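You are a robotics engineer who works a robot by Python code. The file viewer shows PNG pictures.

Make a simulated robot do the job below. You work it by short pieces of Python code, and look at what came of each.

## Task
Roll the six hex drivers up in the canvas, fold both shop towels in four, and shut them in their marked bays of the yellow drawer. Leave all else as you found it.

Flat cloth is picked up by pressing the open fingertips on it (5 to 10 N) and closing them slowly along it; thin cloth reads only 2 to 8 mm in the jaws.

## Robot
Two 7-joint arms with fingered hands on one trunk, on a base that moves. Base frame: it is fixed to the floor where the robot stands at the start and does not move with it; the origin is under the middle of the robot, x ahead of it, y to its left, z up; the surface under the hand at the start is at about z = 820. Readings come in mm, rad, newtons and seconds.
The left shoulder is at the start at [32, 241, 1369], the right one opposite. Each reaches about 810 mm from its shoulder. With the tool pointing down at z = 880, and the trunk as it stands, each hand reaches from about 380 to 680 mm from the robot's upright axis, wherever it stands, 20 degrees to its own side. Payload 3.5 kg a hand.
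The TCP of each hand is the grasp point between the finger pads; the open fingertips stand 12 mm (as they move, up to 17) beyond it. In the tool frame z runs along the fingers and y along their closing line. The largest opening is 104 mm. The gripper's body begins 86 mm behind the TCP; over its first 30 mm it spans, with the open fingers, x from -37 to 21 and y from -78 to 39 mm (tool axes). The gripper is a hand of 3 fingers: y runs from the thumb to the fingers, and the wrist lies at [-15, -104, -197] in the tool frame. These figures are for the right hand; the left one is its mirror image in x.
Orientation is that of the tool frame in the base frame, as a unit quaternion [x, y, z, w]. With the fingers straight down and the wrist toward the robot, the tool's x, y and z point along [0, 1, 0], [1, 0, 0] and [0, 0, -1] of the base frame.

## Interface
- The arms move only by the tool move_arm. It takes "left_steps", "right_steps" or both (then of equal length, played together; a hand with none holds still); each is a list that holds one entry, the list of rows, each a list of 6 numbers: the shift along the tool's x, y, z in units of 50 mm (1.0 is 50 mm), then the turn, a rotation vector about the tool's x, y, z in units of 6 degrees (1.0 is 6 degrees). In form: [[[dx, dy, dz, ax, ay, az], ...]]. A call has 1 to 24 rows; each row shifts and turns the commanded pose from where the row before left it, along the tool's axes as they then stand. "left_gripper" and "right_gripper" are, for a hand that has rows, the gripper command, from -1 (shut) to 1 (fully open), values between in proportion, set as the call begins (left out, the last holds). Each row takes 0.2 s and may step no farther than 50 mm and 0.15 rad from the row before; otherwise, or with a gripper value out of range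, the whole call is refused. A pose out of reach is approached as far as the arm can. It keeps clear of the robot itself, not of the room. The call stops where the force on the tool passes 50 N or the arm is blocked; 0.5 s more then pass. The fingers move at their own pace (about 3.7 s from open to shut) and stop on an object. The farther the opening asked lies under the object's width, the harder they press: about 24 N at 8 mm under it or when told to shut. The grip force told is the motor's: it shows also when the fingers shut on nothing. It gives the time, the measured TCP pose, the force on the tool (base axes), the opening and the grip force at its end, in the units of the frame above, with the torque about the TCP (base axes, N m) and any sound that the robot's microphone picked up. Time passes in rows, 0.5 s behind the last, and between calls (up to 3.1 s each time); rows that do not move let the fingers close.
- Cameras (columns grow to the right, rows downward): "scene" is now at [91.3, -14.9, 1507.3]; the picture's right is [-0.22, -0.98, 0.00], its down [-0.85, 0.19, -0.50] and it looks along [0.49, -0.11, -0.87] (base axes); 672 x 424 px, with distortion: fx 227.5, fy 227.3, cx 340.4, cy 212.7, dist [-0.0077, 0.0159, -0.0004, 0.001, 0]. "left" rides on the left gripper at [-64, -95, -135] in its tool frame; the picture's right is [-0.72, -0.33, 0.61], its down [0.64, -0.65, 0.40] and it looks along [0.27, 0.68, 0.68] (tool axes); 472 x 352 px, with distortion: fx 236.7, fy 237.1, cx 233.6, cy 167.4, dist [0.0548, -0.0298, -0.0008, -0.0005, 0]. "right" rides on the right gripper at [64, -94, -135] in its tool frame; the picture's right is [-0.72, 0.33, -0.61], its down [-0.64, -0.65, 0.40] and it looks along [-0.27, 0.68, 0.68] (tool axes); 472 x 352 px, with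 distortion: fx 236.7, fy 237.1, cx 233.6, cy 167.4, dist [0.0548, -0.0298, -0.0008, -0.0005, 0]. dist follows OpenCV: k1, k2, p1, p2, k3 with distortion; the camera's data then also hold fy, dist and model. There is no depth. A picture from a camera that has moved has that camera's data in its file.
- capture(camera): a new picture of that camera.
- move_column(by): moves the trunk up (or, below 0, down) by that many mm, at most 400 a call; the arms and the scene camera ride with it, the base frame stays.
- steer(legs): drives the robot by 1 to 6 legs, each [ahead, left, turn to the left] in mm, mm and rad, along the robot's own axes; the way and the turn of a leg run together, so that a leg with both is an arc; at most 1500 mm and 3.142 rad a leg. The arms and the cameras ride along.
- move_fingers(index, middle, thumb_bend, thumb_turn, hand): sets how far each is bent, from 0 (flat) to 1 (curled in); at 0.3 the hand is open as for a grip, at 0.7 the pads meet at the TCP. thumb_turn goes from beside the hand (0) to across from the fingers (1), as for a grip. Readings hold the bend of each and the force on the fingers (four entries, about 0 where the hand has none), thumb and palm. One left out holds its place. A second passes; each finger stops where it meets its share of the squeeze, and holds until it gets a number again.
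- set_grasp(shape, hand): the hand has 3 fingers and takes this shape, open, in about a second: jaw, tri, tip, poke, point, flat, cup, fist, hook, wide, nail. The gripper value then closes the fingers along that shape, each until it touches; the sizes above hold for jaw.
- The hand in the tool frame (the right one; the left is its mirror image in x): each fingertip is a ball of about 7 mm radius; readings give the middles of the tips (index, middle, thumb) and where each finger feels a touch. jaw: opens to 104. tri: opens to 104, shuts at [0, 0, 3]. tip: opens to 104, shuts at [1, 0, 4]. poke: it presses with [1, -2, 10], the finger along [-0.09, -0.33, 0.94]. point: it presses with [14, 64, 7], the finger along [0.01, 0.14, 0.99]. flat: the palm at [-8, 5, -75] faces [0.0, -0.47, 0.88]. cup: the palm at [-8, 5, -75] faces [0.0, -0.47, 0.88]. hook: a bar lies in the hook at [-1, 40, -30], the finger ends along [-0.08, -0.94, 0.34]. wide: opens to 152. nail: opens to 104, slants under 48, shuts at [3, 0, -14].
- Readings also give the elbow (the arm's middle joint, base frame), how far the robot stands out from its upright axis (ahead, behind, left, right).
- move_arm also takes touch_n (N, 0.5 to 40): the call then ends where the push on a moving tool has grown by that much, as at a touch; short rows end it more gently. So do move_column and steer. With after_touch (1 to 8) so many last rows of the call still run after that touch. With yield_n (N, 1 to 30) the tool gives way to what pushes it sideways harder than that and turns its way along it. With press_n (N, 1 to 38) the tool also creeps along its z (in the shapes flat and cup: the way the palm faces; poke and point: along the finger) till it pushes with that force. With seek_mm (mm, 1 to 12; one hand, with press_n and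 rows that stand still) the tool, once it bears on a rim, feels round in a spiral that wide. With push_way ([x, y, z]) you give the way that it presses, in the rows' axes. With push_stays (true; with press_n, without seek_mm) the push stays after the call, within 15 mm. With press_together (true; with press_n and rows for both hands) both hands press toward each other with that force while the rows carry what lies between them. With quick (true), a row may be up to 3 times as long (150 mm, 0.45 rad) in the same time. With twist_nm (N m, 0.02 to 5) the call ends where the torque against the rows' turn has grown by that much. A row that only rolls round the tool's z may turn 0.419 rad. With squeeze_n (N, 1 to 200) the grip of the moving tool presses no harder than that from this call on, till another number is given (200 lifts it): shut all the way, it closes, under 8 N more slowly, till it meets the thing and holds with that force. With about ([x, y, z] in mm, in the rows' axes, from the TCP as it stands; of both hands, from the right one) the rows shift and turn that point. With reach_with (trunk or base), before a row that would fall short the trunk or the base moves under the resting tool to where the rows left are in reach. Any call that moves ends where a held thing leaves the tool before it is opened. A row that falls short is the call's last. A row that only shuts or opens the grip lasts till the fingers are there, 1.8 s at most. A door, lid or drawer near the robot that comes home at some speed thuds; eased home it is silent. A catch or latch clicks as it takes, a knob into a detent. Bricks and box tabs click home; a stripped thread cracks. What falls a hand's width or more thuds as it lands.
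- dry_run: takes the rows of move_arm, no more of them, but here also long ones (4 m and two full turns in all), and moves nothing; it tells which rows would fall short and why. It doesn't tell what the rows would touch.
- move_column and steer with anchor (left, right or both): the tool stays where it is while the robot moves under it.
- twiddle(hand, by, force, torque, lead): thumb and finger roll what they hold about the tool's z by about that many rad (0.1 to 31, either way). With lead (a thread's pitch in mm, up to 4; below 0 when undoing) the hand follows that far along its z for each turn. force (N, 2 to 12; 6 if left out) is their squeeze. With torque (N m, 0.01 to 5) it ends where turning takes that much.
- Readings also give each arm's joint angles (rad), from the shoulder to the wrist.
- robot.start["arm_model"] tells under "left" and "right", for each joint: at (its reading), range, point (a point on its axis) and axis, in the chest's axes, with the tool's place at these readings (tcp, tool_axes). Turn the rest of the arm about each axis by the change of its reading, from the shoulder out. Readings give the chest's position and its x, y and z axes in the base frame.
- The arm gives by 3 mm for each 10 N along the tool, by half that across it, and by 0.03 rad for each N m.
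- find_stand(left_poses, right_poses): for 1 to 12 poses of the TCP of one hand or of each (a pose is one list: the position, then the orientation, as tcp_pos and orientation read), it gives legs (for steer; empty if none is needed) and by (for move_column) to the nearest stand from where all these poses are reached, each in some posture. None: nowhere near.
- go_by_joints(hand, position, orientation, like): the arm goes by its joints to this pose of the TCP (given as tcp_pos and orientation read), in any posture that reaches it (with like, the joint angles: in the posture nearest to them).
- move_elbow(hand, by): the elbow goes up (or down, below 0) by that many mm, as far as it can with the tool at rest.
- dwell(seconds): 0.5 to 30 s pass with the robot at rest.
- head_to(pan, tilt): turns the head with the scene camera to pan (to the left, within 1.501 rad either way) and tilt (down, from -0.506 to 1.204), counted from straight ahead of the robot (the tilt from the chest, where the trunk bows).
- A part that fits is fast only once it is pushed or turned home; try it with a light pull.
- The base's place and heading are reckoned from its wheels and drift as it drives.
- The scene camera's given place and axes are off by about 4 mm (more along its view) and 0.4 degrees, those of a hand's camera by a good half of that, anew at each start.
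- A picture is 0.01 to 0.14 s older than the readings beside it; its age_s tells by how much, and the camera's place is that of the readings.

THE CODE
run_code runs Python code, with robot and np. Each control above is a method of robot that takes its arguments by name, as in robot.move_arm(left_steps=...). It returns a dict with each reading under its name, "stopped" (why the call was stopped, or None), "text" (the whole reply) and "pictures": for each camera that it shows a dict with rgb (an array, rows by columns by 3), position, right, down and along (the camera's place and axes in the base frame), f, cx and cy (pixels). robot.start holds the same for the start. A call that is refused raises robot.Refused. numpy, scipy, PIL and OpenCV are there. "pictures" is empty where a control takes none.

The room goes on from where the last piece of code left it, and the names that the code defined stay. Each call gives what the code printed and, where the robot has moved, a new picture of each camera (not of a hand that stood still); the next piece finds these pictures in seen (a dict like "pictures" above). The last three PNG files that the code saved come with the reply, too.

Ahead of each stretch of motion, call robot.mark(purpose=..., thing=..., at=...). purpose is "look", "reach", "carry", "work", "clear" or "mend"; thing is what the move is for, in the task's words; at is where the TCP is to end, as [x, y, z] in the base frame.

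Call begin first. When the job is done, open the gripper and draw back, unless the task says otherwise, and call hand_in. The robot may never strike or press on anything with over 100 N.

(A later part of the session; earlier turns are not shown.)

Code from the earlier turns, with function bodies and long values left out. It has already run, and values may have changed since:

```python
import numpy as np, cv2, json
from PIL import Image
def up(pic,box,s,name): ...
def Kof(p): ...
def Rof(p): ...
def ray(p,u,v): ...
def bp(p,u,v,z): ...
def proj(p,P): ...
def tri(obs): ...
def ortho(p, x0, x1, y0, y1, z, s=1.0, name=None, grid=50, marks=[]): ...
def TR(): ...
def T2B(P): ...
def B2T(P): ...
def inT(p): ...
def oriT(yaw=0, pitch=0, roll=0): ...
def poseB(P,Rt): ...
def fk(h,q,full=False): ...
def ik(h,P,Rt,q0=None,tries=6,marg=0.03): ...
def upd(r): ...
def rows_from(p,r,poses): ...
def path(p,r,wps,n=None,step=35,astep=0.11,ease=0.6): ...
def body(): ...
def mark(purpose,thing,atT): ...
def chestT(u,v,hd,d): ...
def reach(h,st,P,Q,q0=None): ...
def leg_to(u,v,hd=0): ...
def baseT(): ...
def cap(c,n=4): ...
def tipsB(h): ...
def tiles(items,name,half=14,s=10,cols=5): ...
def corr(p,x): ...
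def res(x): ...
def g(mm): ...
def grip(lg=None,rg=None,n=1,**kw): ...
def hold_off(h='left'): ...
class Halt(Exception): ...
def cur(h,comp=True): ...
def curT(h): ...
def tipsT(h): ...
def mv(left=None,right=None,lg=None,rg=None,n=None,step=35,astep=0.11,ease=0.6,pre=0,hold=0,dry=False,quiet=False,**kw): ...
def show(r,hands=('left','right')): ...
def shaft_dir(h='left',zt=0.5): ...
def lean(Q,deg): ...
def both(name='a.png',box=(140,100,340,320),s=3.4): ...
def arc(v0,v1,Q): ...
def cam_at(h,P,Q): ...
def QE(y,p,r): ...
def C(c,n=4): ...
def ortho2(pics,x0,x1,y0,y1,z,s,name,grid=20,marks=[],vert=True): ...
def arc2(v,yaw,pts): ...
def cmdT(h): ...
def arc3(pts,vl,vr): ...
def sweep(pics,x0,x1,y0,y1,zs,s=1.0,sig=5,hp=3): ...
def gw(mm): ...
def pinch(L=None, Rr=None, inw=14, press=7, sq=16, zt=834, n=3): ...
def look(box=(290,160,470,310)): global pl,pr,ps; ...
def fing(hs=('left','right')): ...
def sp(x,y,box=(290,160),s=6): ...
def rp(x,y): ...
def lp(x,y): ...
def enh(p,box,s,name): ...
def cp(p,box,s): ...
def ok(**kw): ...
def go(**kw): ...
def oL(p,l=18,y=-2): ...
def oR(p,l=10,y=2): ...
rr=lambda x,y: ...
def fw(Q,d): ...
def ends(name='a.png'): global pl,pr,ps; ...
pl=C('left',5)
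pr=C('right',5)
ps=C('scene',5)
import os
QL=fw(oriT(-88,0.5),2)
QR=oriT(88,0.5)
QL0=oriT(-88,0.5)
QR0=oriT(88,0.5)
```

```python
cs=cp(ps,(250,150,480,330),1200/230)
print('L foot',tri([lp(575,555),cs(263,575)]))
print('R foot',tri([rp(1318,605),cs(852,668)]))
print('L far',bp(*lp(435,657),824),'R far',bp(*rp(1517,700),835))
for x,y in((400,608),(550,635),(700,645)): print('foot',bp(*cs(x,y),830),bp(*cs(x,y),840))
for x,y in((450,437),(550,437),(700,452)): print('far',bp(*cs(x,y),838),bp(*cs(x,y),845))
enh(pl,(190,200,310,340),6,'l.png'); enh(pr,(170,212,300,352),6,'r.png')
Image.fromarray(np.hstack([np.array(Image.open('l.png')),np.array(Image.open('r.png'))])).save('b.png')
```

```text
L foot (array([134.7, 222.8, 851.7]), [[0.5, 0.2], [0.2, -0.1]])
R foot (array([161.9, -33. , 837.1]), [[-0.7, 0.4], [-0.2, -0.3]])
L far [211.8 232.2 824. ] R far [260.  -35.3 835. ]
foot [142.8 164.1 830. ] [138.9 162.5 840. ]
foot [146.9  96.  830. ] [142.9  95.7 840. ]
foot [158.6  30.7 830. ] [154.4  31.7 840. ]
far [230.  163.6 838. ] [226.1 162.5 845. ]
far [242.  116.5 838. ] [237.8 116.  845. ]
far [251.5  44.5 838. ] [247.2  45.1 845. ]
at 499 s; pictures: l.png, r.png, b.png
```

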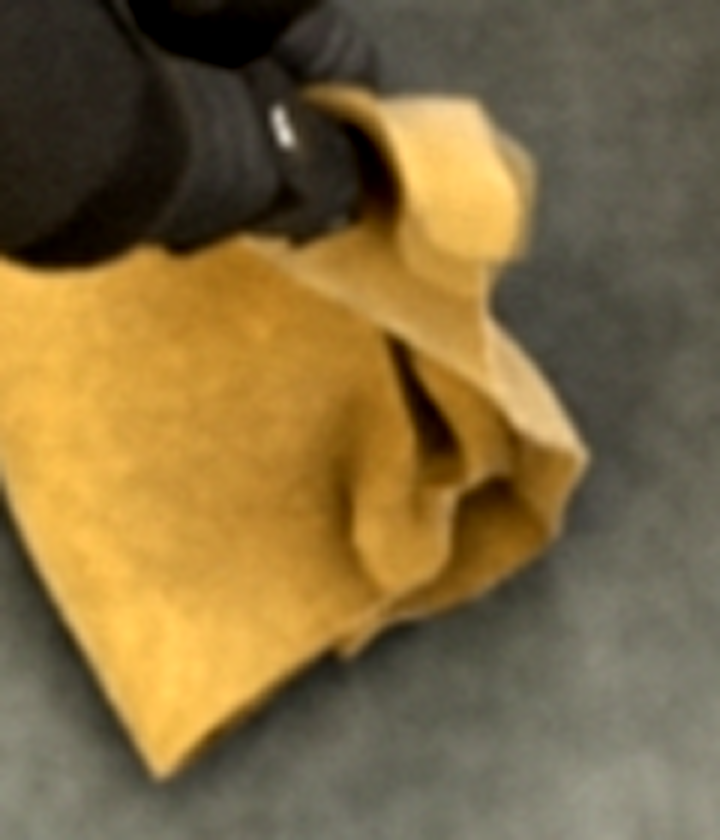

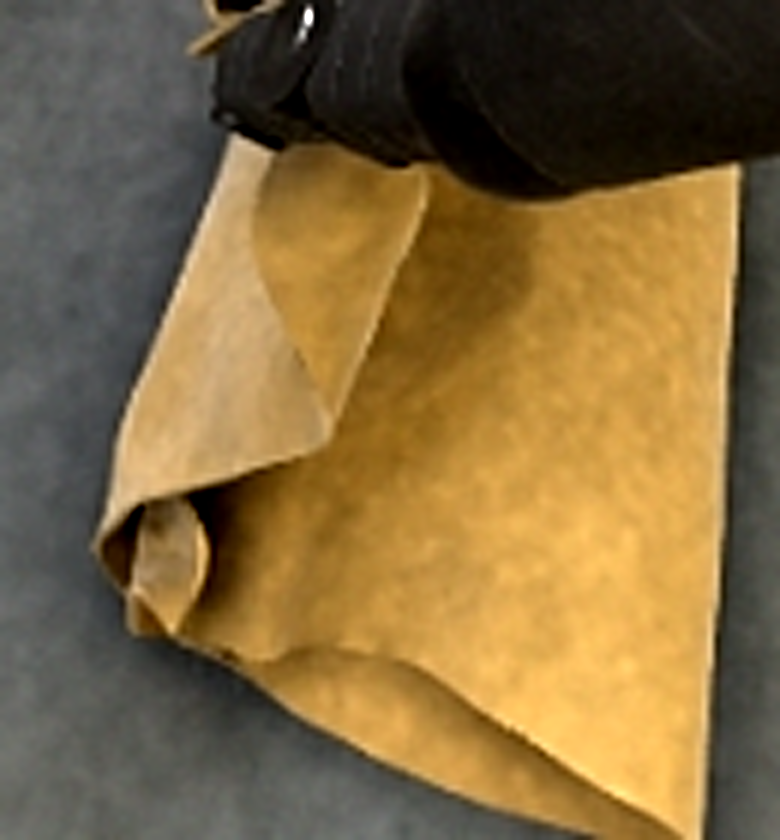

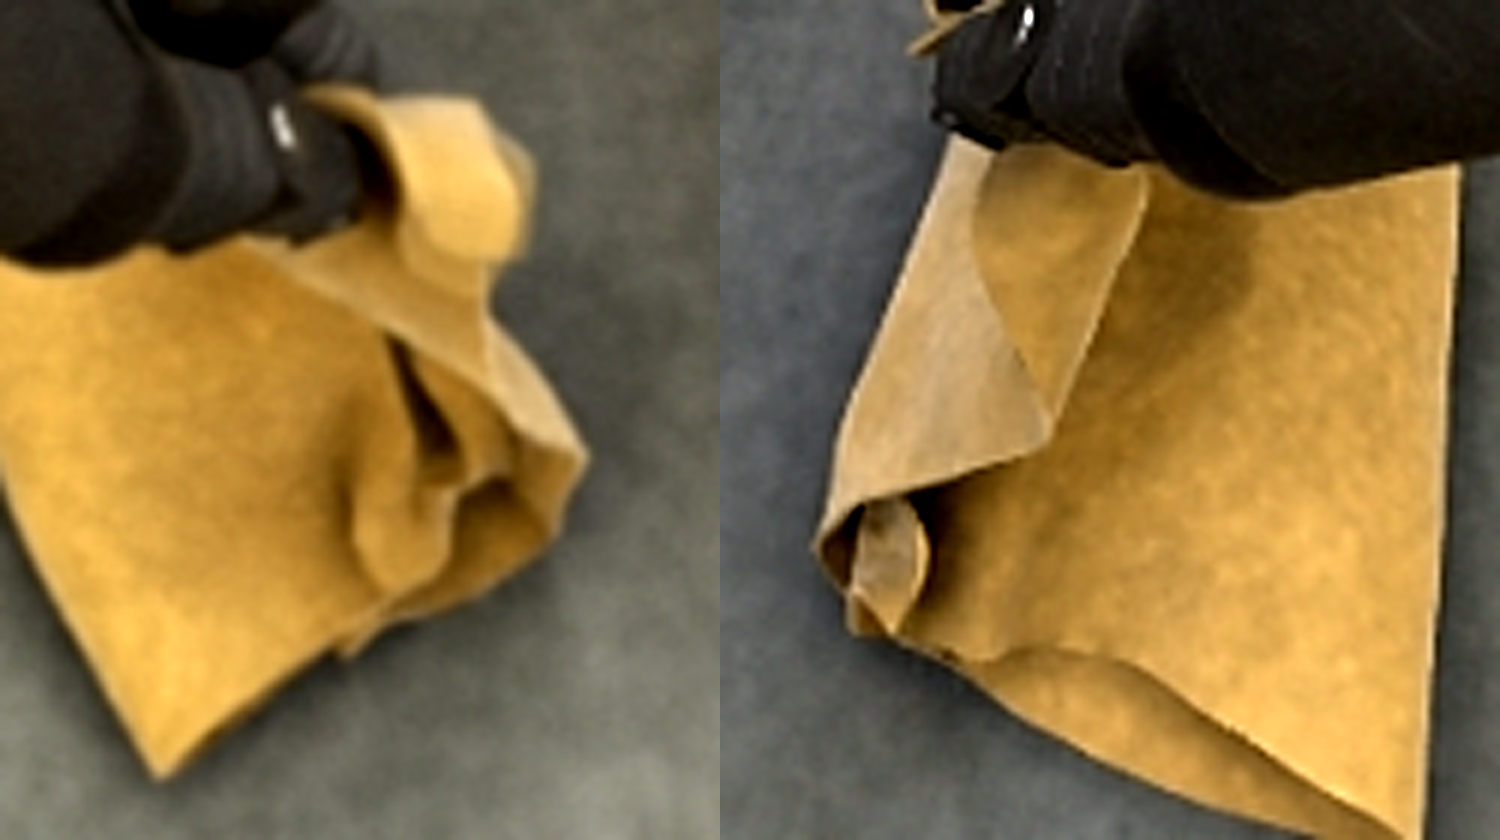

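```python
mark('work','roll the hex drivers in the canvas',[186,188,966])
go(left=[([170,188,952],fw(QL0,32)),([186,188,966],fw(QL0,35))],right=[([184,8,954],fw(QR0,32)),([202,8,969],fw(QR0,35))],n=8)
look((250,150,480,330))
```

```text
L [185.3 187.8 965.8] ypr [-88.5   1.8 -34.8] F [-2.8 -0.7  1.1] gap 0.0 grip 16.2 q [1.71, 0.7, -1.82, 1.58, 2.44, -1.23, -0.71]
R [202.5   7.8 969.1] ypr [88.6  1.7 35.1] F [-1.5 -0.6 -0.1] gap 0.0 grip 16.0 q [1.66, 0.52, -1.74, 1.45, 2.41, -1.23, -0.63]
at 502 s; pictures: scene, right, left, a.png, s.png
```

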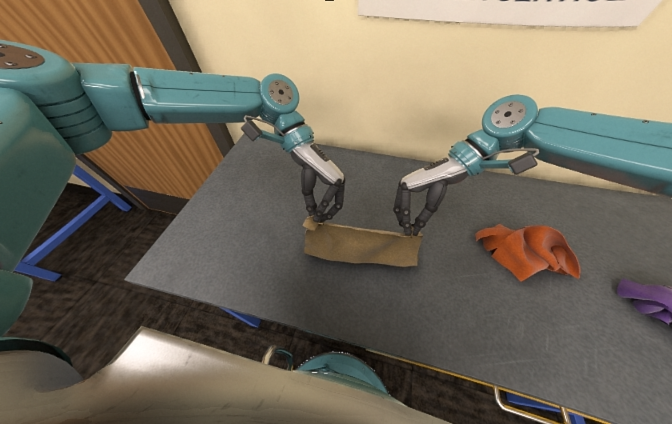

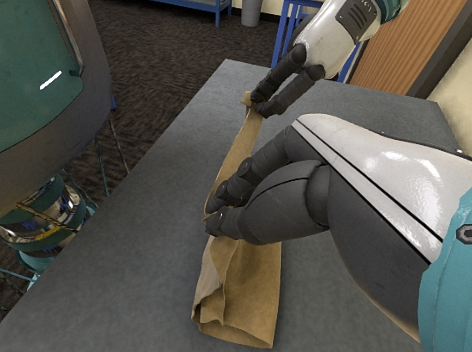

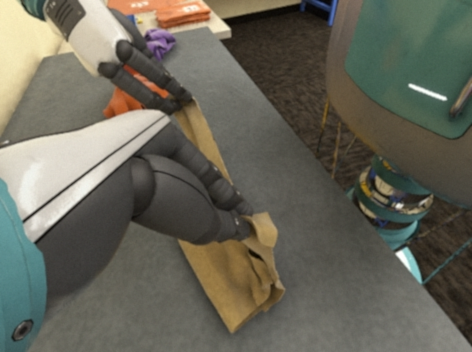

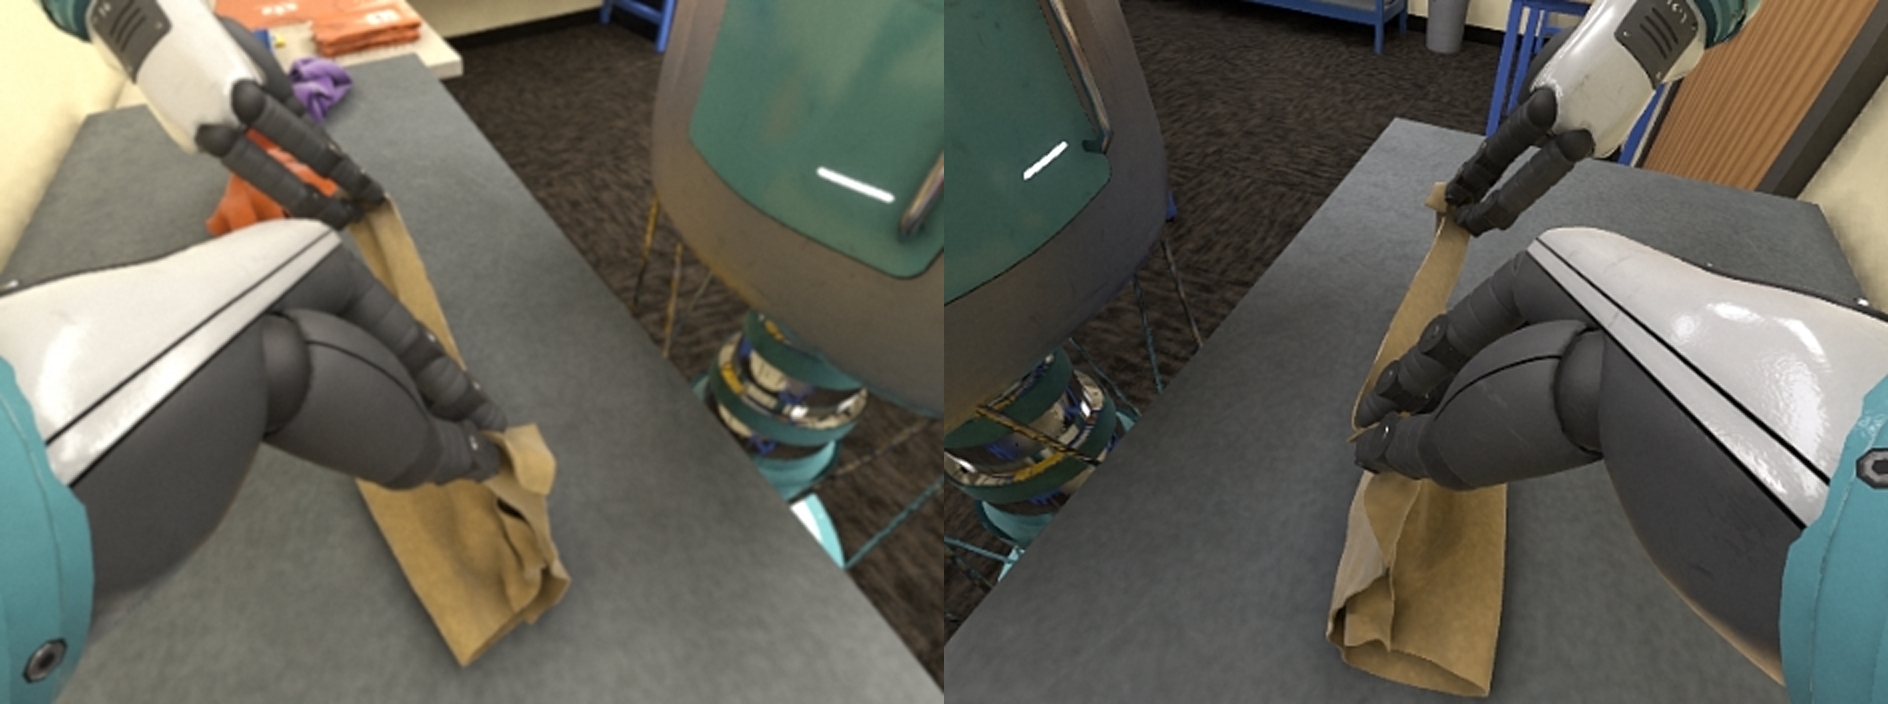

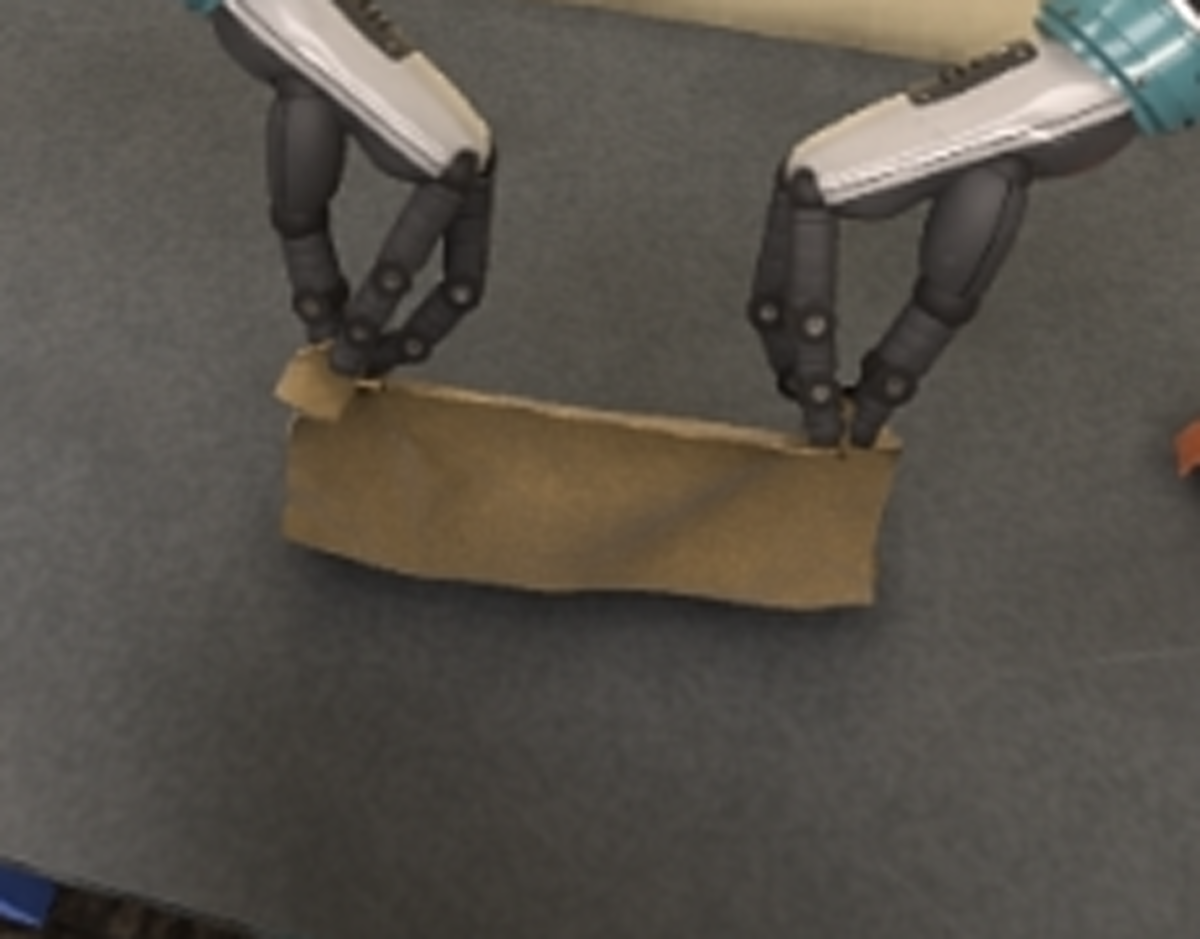

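```python
cs=cp(ps,(250,150,480,330),1200/230)
print('L foot',tri([lp(569,583),cs(285,533)]))
print('R foot',tri([rp(1328,635),cs(873,603)]))
print('L far',bp(*lp(465,664),824),'R far',bp(*rp(1488,695),830))
for x,y in((420,578),(550,590),(680,597),(800,610)): print('foot',bp(*cs(x,y),830),bp(*cs(x,y),840))
for x,y in((420,590),(380,525),(358,485)): print('Lfar',bp(*lp(x,y),835),bp(*lp(x,y),845))
for x,y in((1500,620),(1505,550),(1506,490)): print('Rfar',bp(*rp(x,y),835),bp(*rp(x,y),845))
enh(pl,(180,200,300,340),6,'l.png'); enh(pr,(170,212,300,352),6,'r.png')
Image.fromarray(np.hstack([np.array(Image.open('l.png')),np.array(Image.open('r.png'))])).save('b.png'); os.remove('l.png'); os.remove('r.png')
```

```text
L foot (array([157. , 222.5, 847.4]), [[-1.0, -0.6], [-0.4, 0.2]])
R foot (array([191.2, -38.6, 843.2]), [[-0.6, 0.6], [-0.3, -0.2]])
L far [218.5 234.7 824. ] R far [275.1 -33.5 830. ]
foot [158.9 159.3 830. ] [154.7 157.8 840. ]
foot [167.8 100.4 830. ] [163.4 100.  840. ]
foot [178.8  42.6 830. ] [174.3  43.4 840. ]
foot [185.9 -10.7 830. ] [181.1  -8.9 840. ]
Lfar [231.4 197.2 835. ] [230.5 200.3 845. ]
Lfar [245.9 154.9 835. ] [244.5 159.5 845. ]
Lfar [254.7 124.8 835. ] [253.  130.4 845. ]
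Rfar [274.2  -1.  835. ] [272.5  -3.9 845. ]
Rfar [270.6  35.5 835. ] [269.1  31.3 845. ]
Rfar [264.9  72.5 835. ] [263.5  67.1 845. ]
at 502 s; pictures: b.png
```

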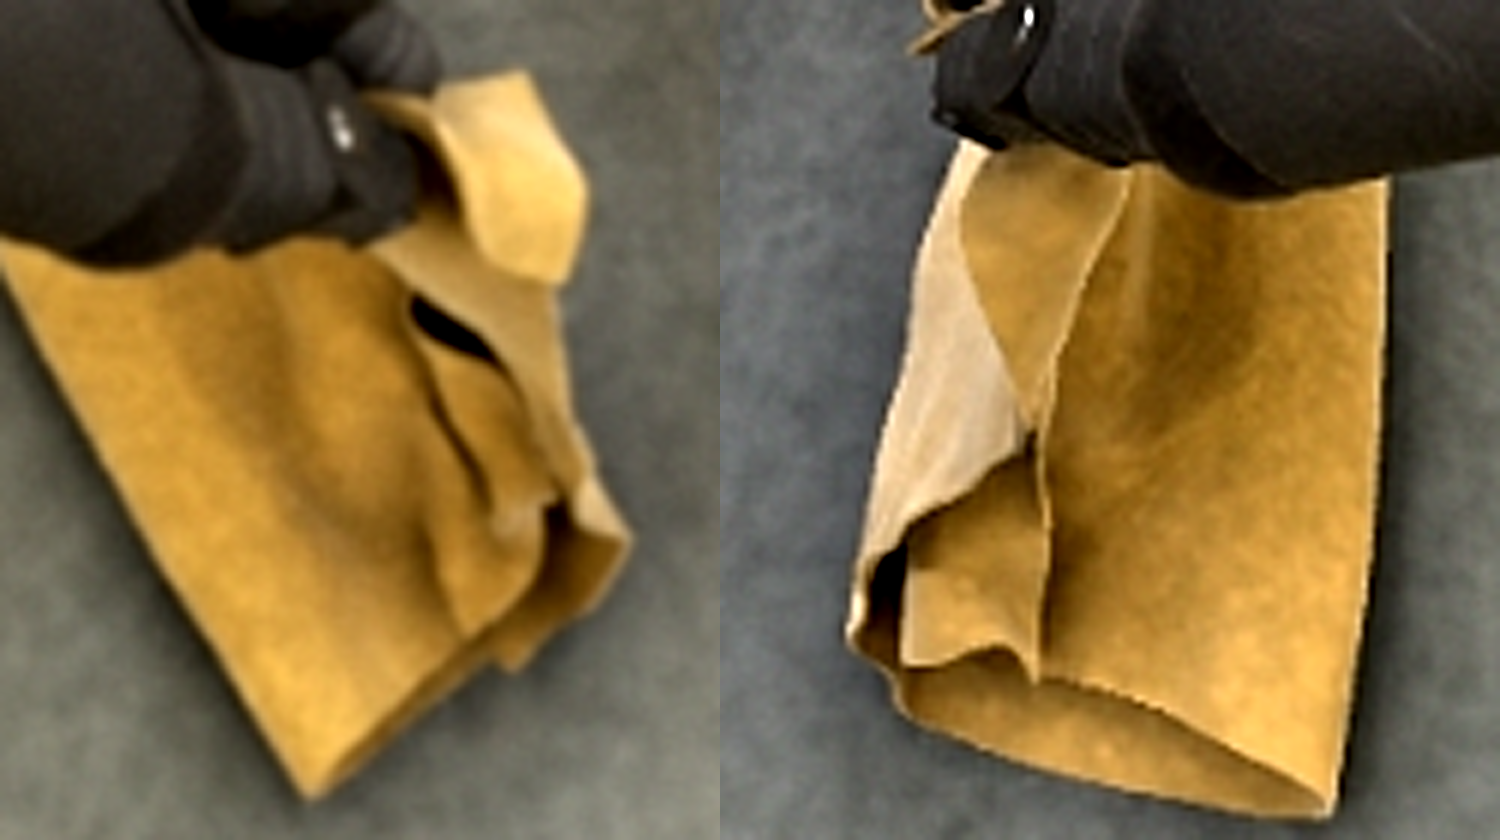

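```python
mark('work','roll the hex drivers in the canvas',[268,190,900])
go(left=[([222,188,955],fw(QL0,38)),([252,189,930],fw(QL0,40)),([270,191,898],fw(QL0,40))],right=[([243,9,958],fw(QR0,38)),([274,11,932],fw(QR0,40)),([293,13,899],fw(QR0,40))],n=12)
look((250,140,480,320))
```

```text
right hand would fall short: row 6 (row 6: the arm is stretched; short by 11.0 mm and 0.0 rad; the last pose is in reach with the trunk moved by -100.0 mm; with reach_with the robot looks for a place from which the rows are in reach)
Traceback (most recent call last):
  File "code164", line 2, in <module>
    go(left=[([222,188,955],fw(QL0,38)),([252,189,930],fw(QL0,40)),([270,191,898],fw(QL0,40))],right=[([243,9,958],fw(QR0,38)),([274,11,932],fw(QR0,40)),([293,13,899],fw(QR0,40))],n=12)
    ~~^^^^^^^^^^^^^^^^^^^^^^^^^^^^^^^^^^^^^^^^^^^^^^^^^^^^^^^^^^^^^^^^^^^^^^^^^^^^^^^^^^^^^^^^^^^^^^^^^^^^^^^^^^^^^^^^^^^^^^^^^^^^^^^^^^^^^^^^^^^^^^^^^^^^^^^^^^^^^^^^^^^^^^^^^^^^^^^^^^^
  File "code121", line 10, in go
    ok(**kw); return mv(**kw)
    ~~^^^^^^
  File "code121", line 8, in ok
    print(r['text'].split('\n')[0]); raise Halt('dry')
                                     ^^^^^^^^^^^^^^^^^
Halt: dry
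at 502 s; pictures: scene
```

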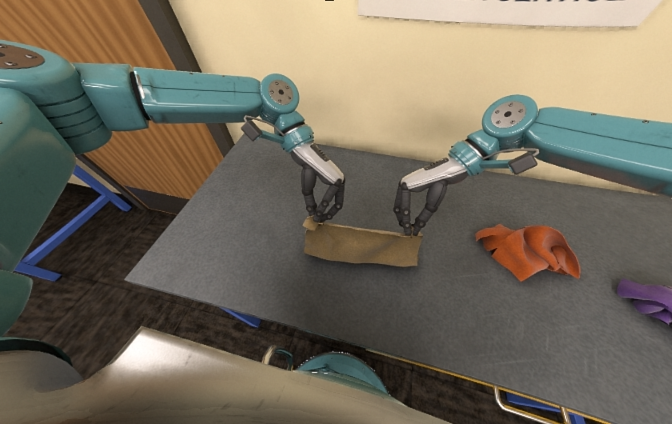

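```python
go(left=[([222,188,955],fw(QL0,37)),([252,189,930],fw(QL0,37)),([270,191,898],fw(QL0,35))],right=[([243,9,958],fw(QR0,35)),([274,11,932],fw(QR0,33)),([293,13,899],fw(QR0,29))],n=12)
look((250,140,480,320))
```

```text
L [268.8 190.5 897.8] ypr [-88.5   1.6 -35.5] F [-3.4 -1.4  2. ] gap 0.0 grip 16.3 q [1.51, 0.4, -1.74, 0.9, 2.42, -1.47, -0.99]
R [292.5  12.8 898.1] ypr [88.5  1.5 28.9] F [-1.4 -0.5  0.2] gap 0.0 grip 15.4 q [1.53, 0.23, -1.74, 0.81, 2.38, -1.36, -0.98]
at 505 s; pictures: scene, right, left, a.png, s.png
```

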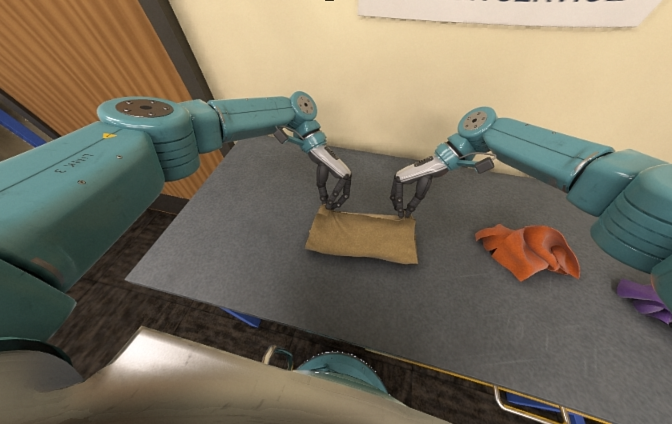

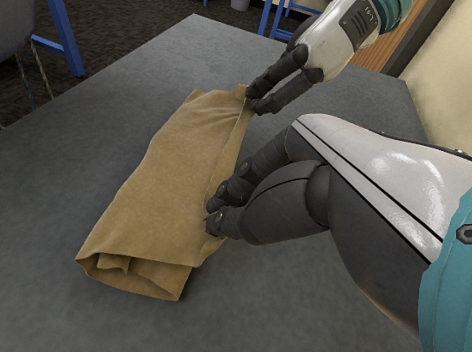

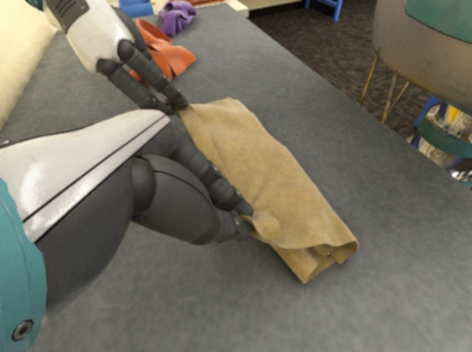

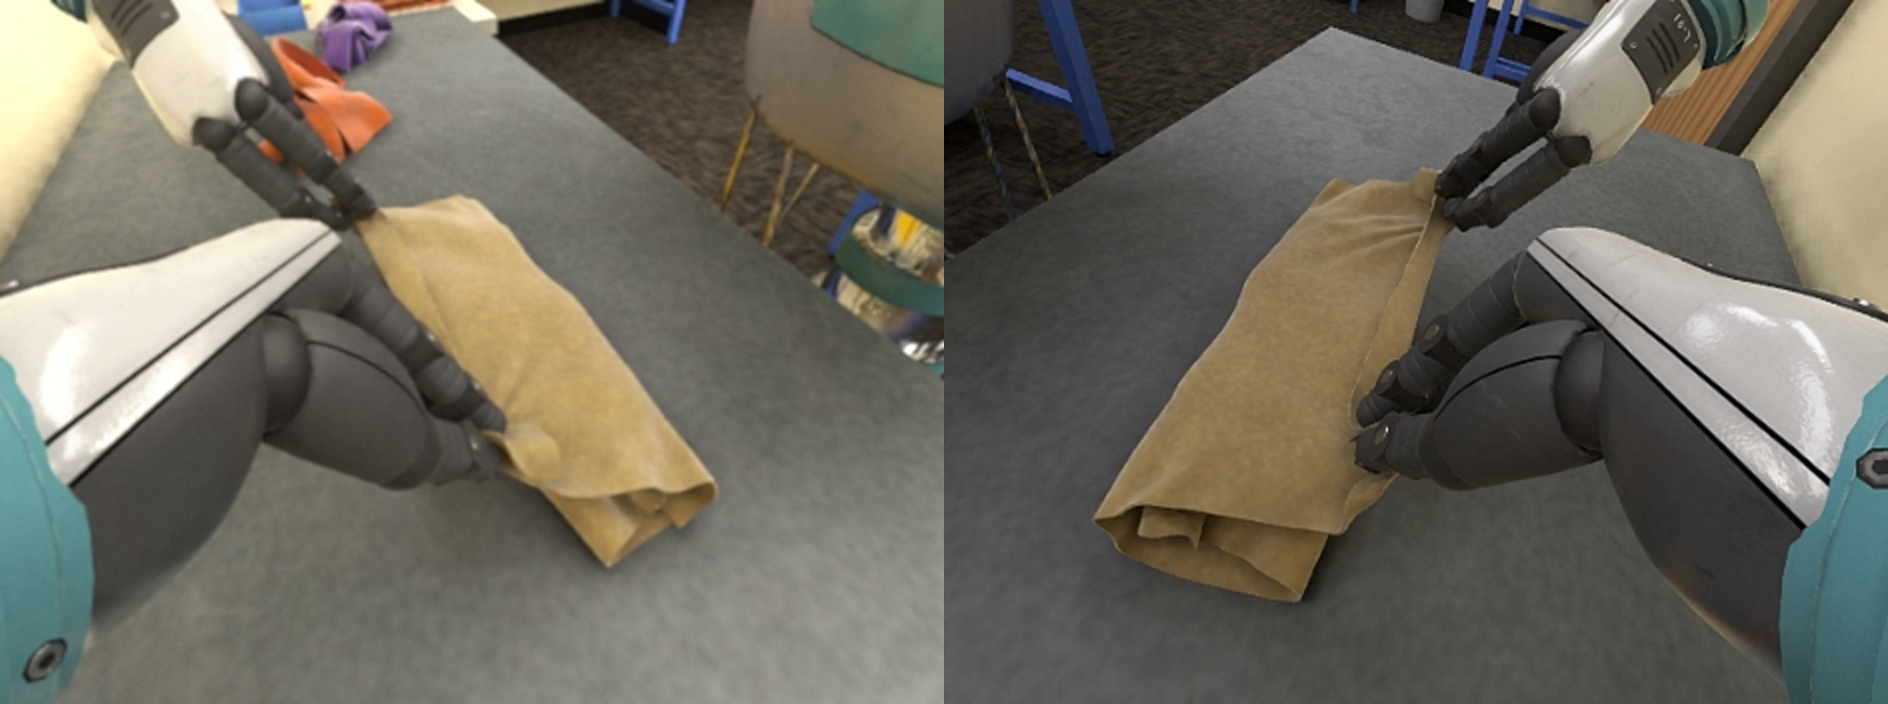

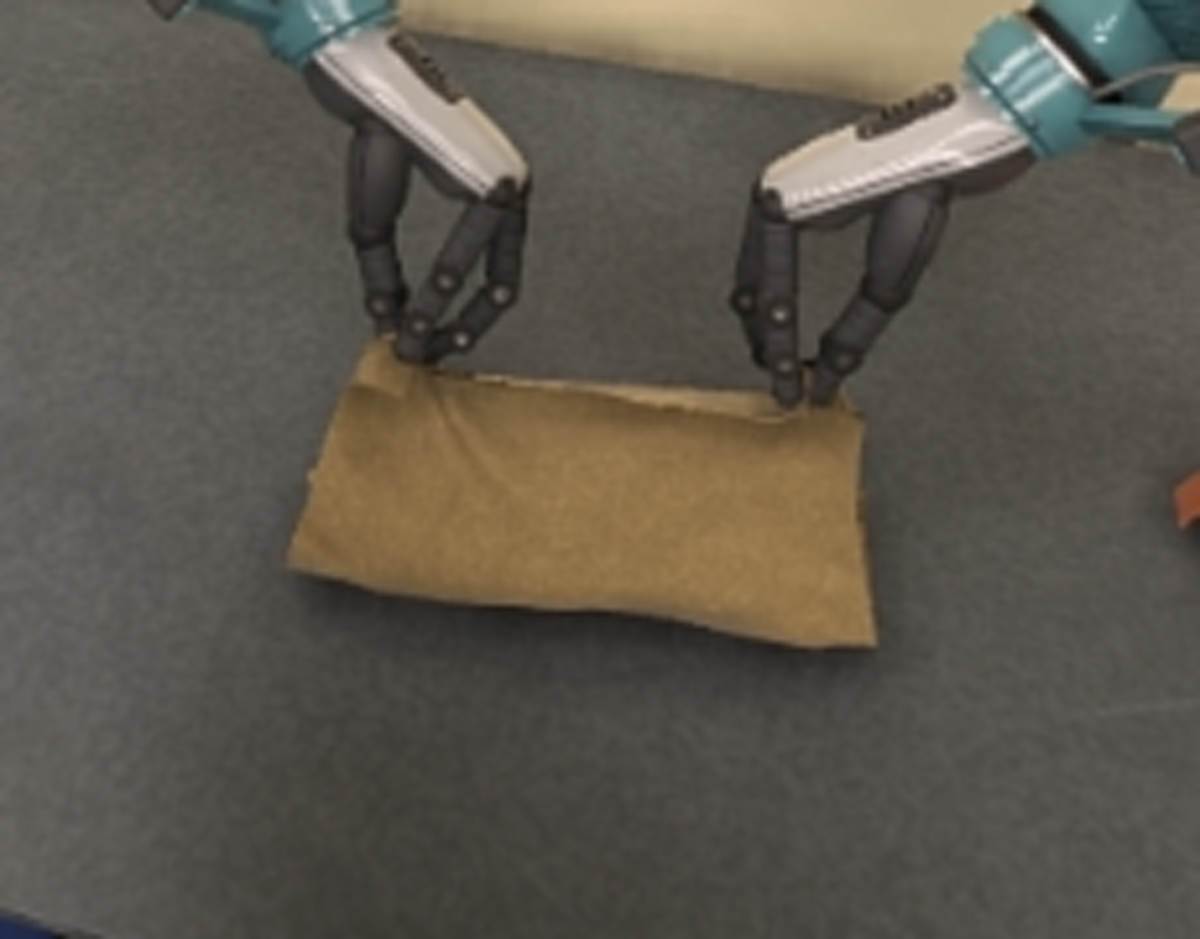

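```python
cs=cp(ps,(250,140,480,320),1200/230)
print('L foot',tri([lp(717,490),cs(290,568)]))
print('R foot',tri([rp(1095,520),cs(877,646)]))
print('L far',bp(*lp(610,567),823),'R far',bp(*rp(1300,600),826))
for x,y in((420,597),(600,610),(800,646)): print('foot',bp(*cs(x,y),830),bp(*cs(x,y),840))
for x,y in((570,525),(543,492)): print('Lfar',bp(*lp(x,y),830),bp(*lp(x,y),840))
for x,y in((1315,565),(1328,537)): print('Rfar',bp(*rp(x,y),830),bp(*rp(x,y),840))
fing()
```

```text
L foot (array([171.1, 225.4, 837. ]), [[0.1, 0.1], [0.0, -0.0]])
R foot (array([195.5, -40.2, 843.7]), [[-0.8, 0.5], [-0.2, -0.1]])
L far [227.8 235.4 823. ] R far [280.6 -34.4 826. ]
foot [174.9 163.8 830. ] [170.4 162.2 840. ]
foot [188.9  81.2 830. ] [184.2  81.2 840. ]
foot [193.7 -10.2 830. ] [188.8  -8.4 840. ]
Lfar [237.6 215.7 830. ] [240.1 218.9 840. ]
Lfar [242.6 197.5 830. ] [244.9 201.6 840. ]
Rfar [280.7 -21.2 830. ] [281.6 -23.8 840. ]
Rfar [281.   -8.9 830. ] [281.8 -12.  840. ]
left bend [0.71, 0.7, 0.7, 1.0] ff [0.0, 0.0, 0.0, 0.0, 0.0, 0.0] tips [[-2.6, -1.5, 2.2], [11.3, 6.9, 3.5], [8.3, -10.1, 3.8]] touch [[-6.7, 29.3, 2.5], [12.9, 32.1, 8.6], [0.6, -35.0, 4.6]]
right bend [0.68, 0.71, 0.7, 1.0] ff [0.0, 0.0, 0.1, 0.0, 0.0, 0.1] tips [[7.4, 5.7, 5.2], [-11.3, 3.1, 4.6], [0.7, -5.9, 3.8]] touch [[7.3, 31.7, -0.3], None, [0.0, -10.3, 0.7]]
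at 505 s; pictures: none, as the robot has not moved
```

```python
mark('work','lay the canvas edge behind the roll',[290,194,842])
go(left=[([277,192,872],fw(QL0,33)),([277,193,852],fw(QL0,31))],right=[([301,14,872],fw(QR0,26)),([302,15,852],fw(QR0,23))],n=6)
r=upd(robot.move_fingers(middle=0.55,hand='right')); fing(['right'])
look((250,140,480,320))
```

```text
L [277.5 192.5 851.5] ypr [-88.9   1.2 -30.6] F [-3.1 -0.7  1.8] gap 0.0 grip 16.0 q [1.43, 0.37, -1.72, 0.83, 2.35, -1.4, -1.11]
R [302.   15.  852.1] ypr [88.4  1.4 23.2] F [-1.5 -1.2  1.1] gap 0.0 grip 15.9 q [1.45, 0.22, -1.72, 0.78, 2.31, -1.25, -1.06]
right bend [0.68, 0.6, 0.7, 1.0] ff [0.1, 0.1, 0.2, 0.0, 0.0, 0.0] tips [[7.4, 5.7, 5.2], [-10.9, 19.7, 4.3], [-4.2, 0.3, 1.8]] touch [[7.3, 31.7, -0.3], None, [0.0, -10.3, 0.7]]
at 508 s; pictures: scene, right, left, a.png, s.png
```

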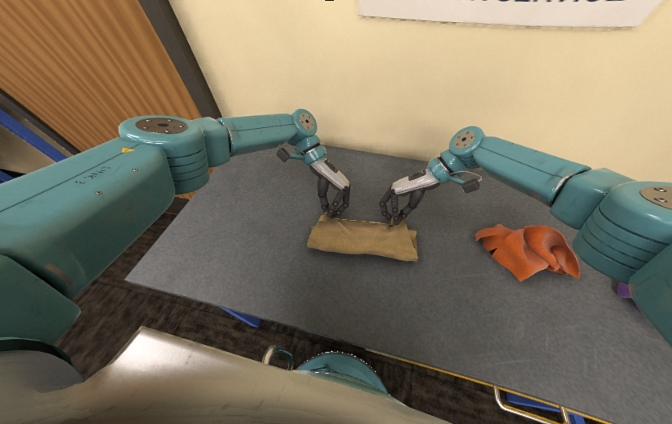

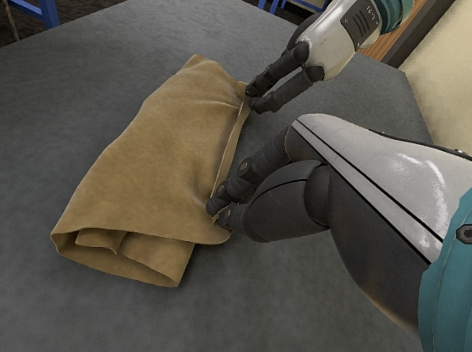

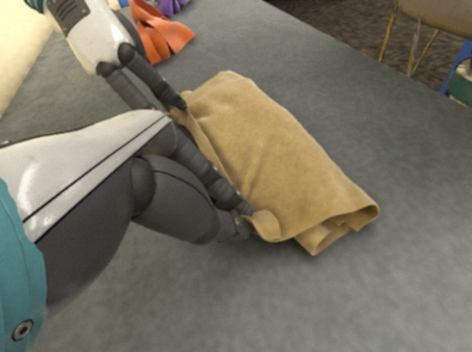

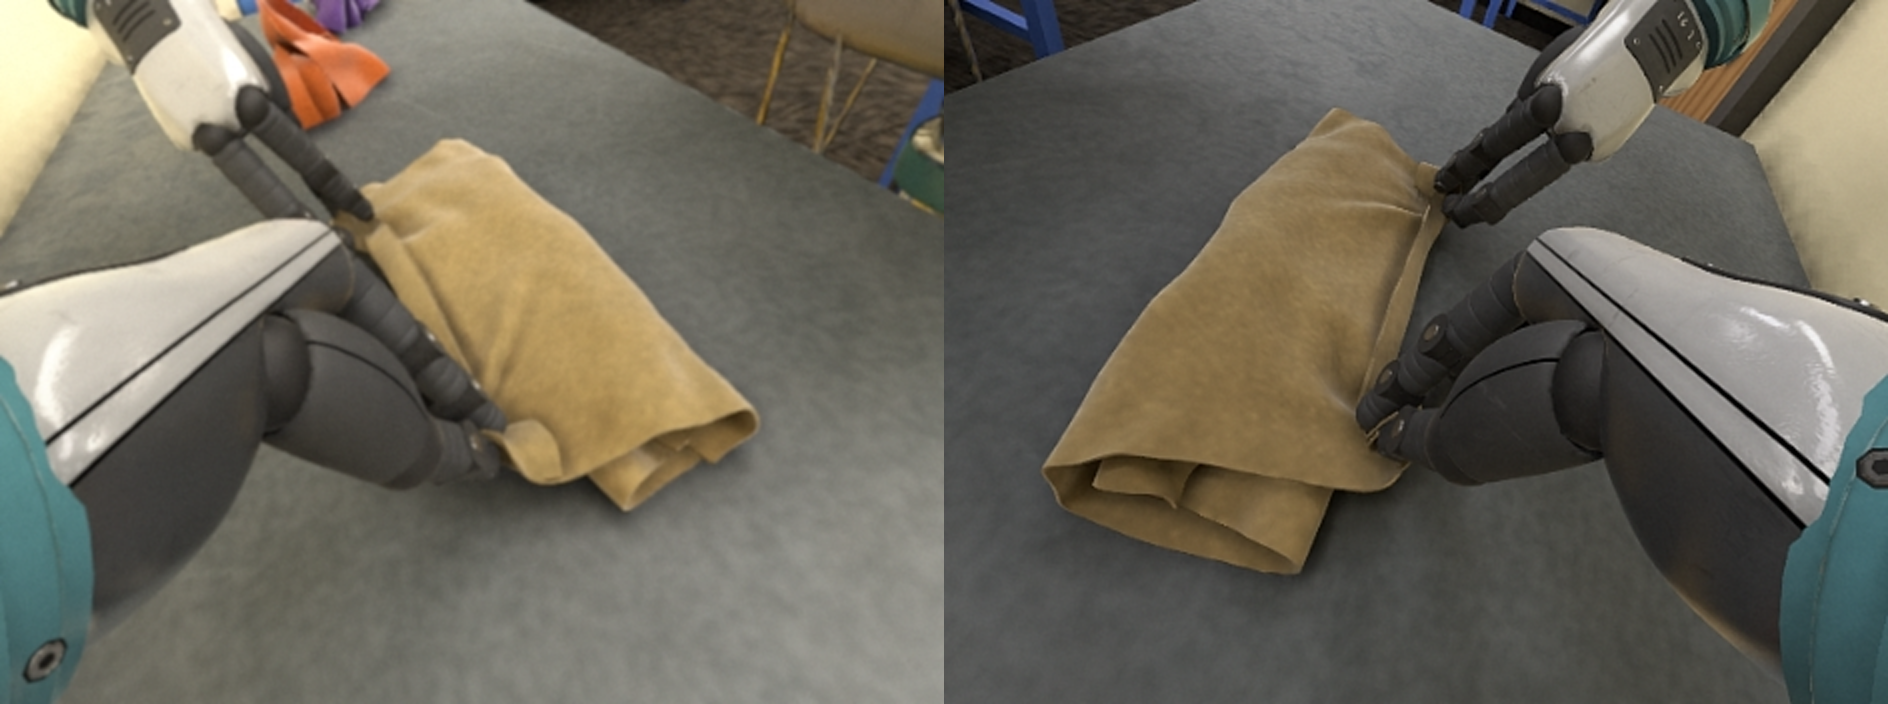

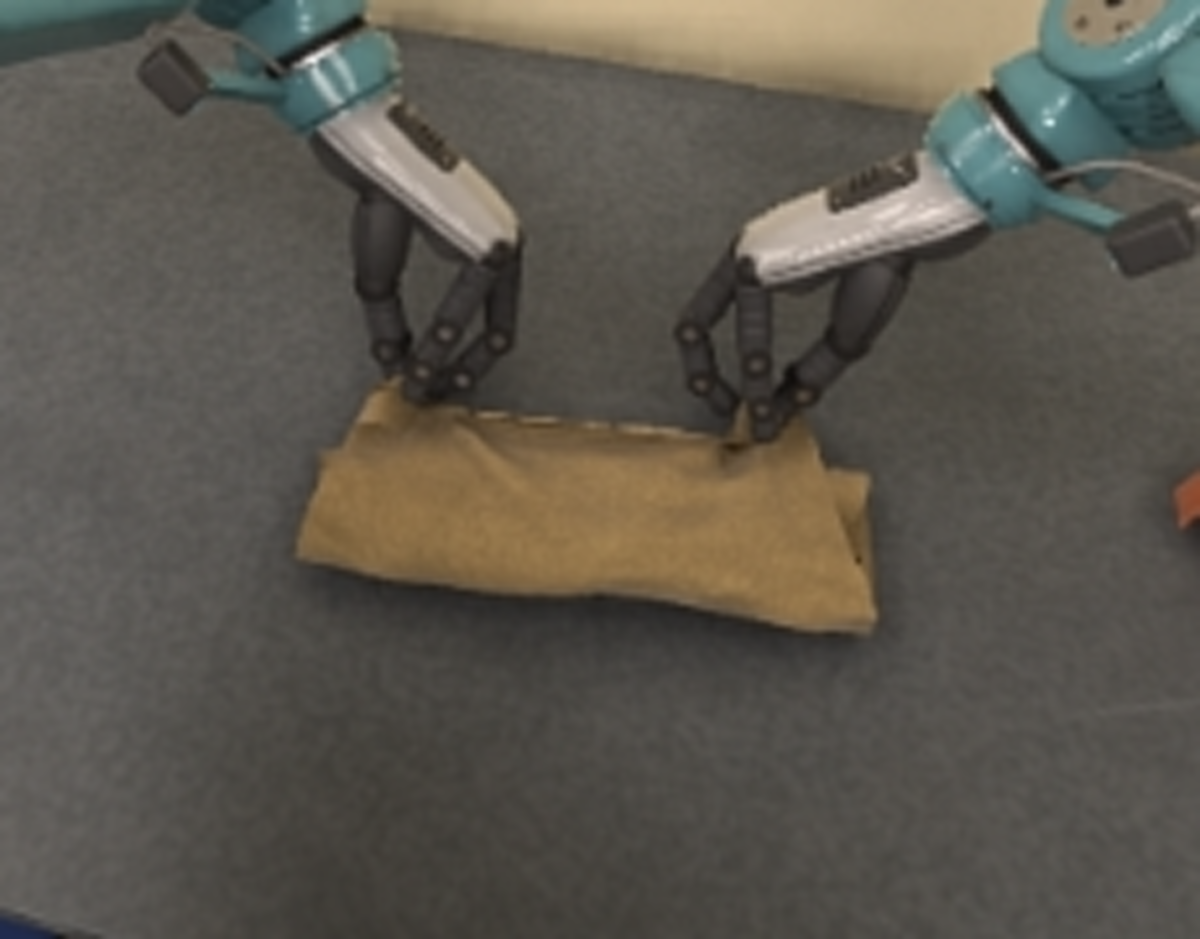

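```python
r=upd(robot.move_fingers(middle=0.55,hand='left')); fing(['left'])
go(left=[([292,194,842],fw(QL0,28))],right=[([317,16,841],fw(QR0,19))],n=5)
look((250,140,480,320))
```

```text
left bend [0.71, 0.57, 0.7, 1.0] ff [0.0, 0.0, 0.0, 0.1, 0.1, 0.0] tips [[-2.6, -1.5, 2.2], [11.4, 24.1, 3.0], [8.1, -7.5, 3.3]] touch [[-6.7, 29.3, 2.5], [12.9, 32.1, 8.6], [0.6, -35.0, 4.6]]
L [291.2 193.7 842.9] ypr [-88.5   1.6 -28.1] F [-3.4 -1.7  1.4] gap 0.0 grip 0.1 q [1.42, 0.34, -1.71, 0.75, 2.33, -1.39, -1.15]
R [317.1  16.2 841.5] ypr [88.3  1.  18.8] F [-1.8  0.1  0.2] gap 0.0 grip 0.0 q [1.44, 0.2, -1.71, 0.75, 2.27, -1.21, -1.12]
at 512 s; pictures: scene, right, left, a.png, s.png
```

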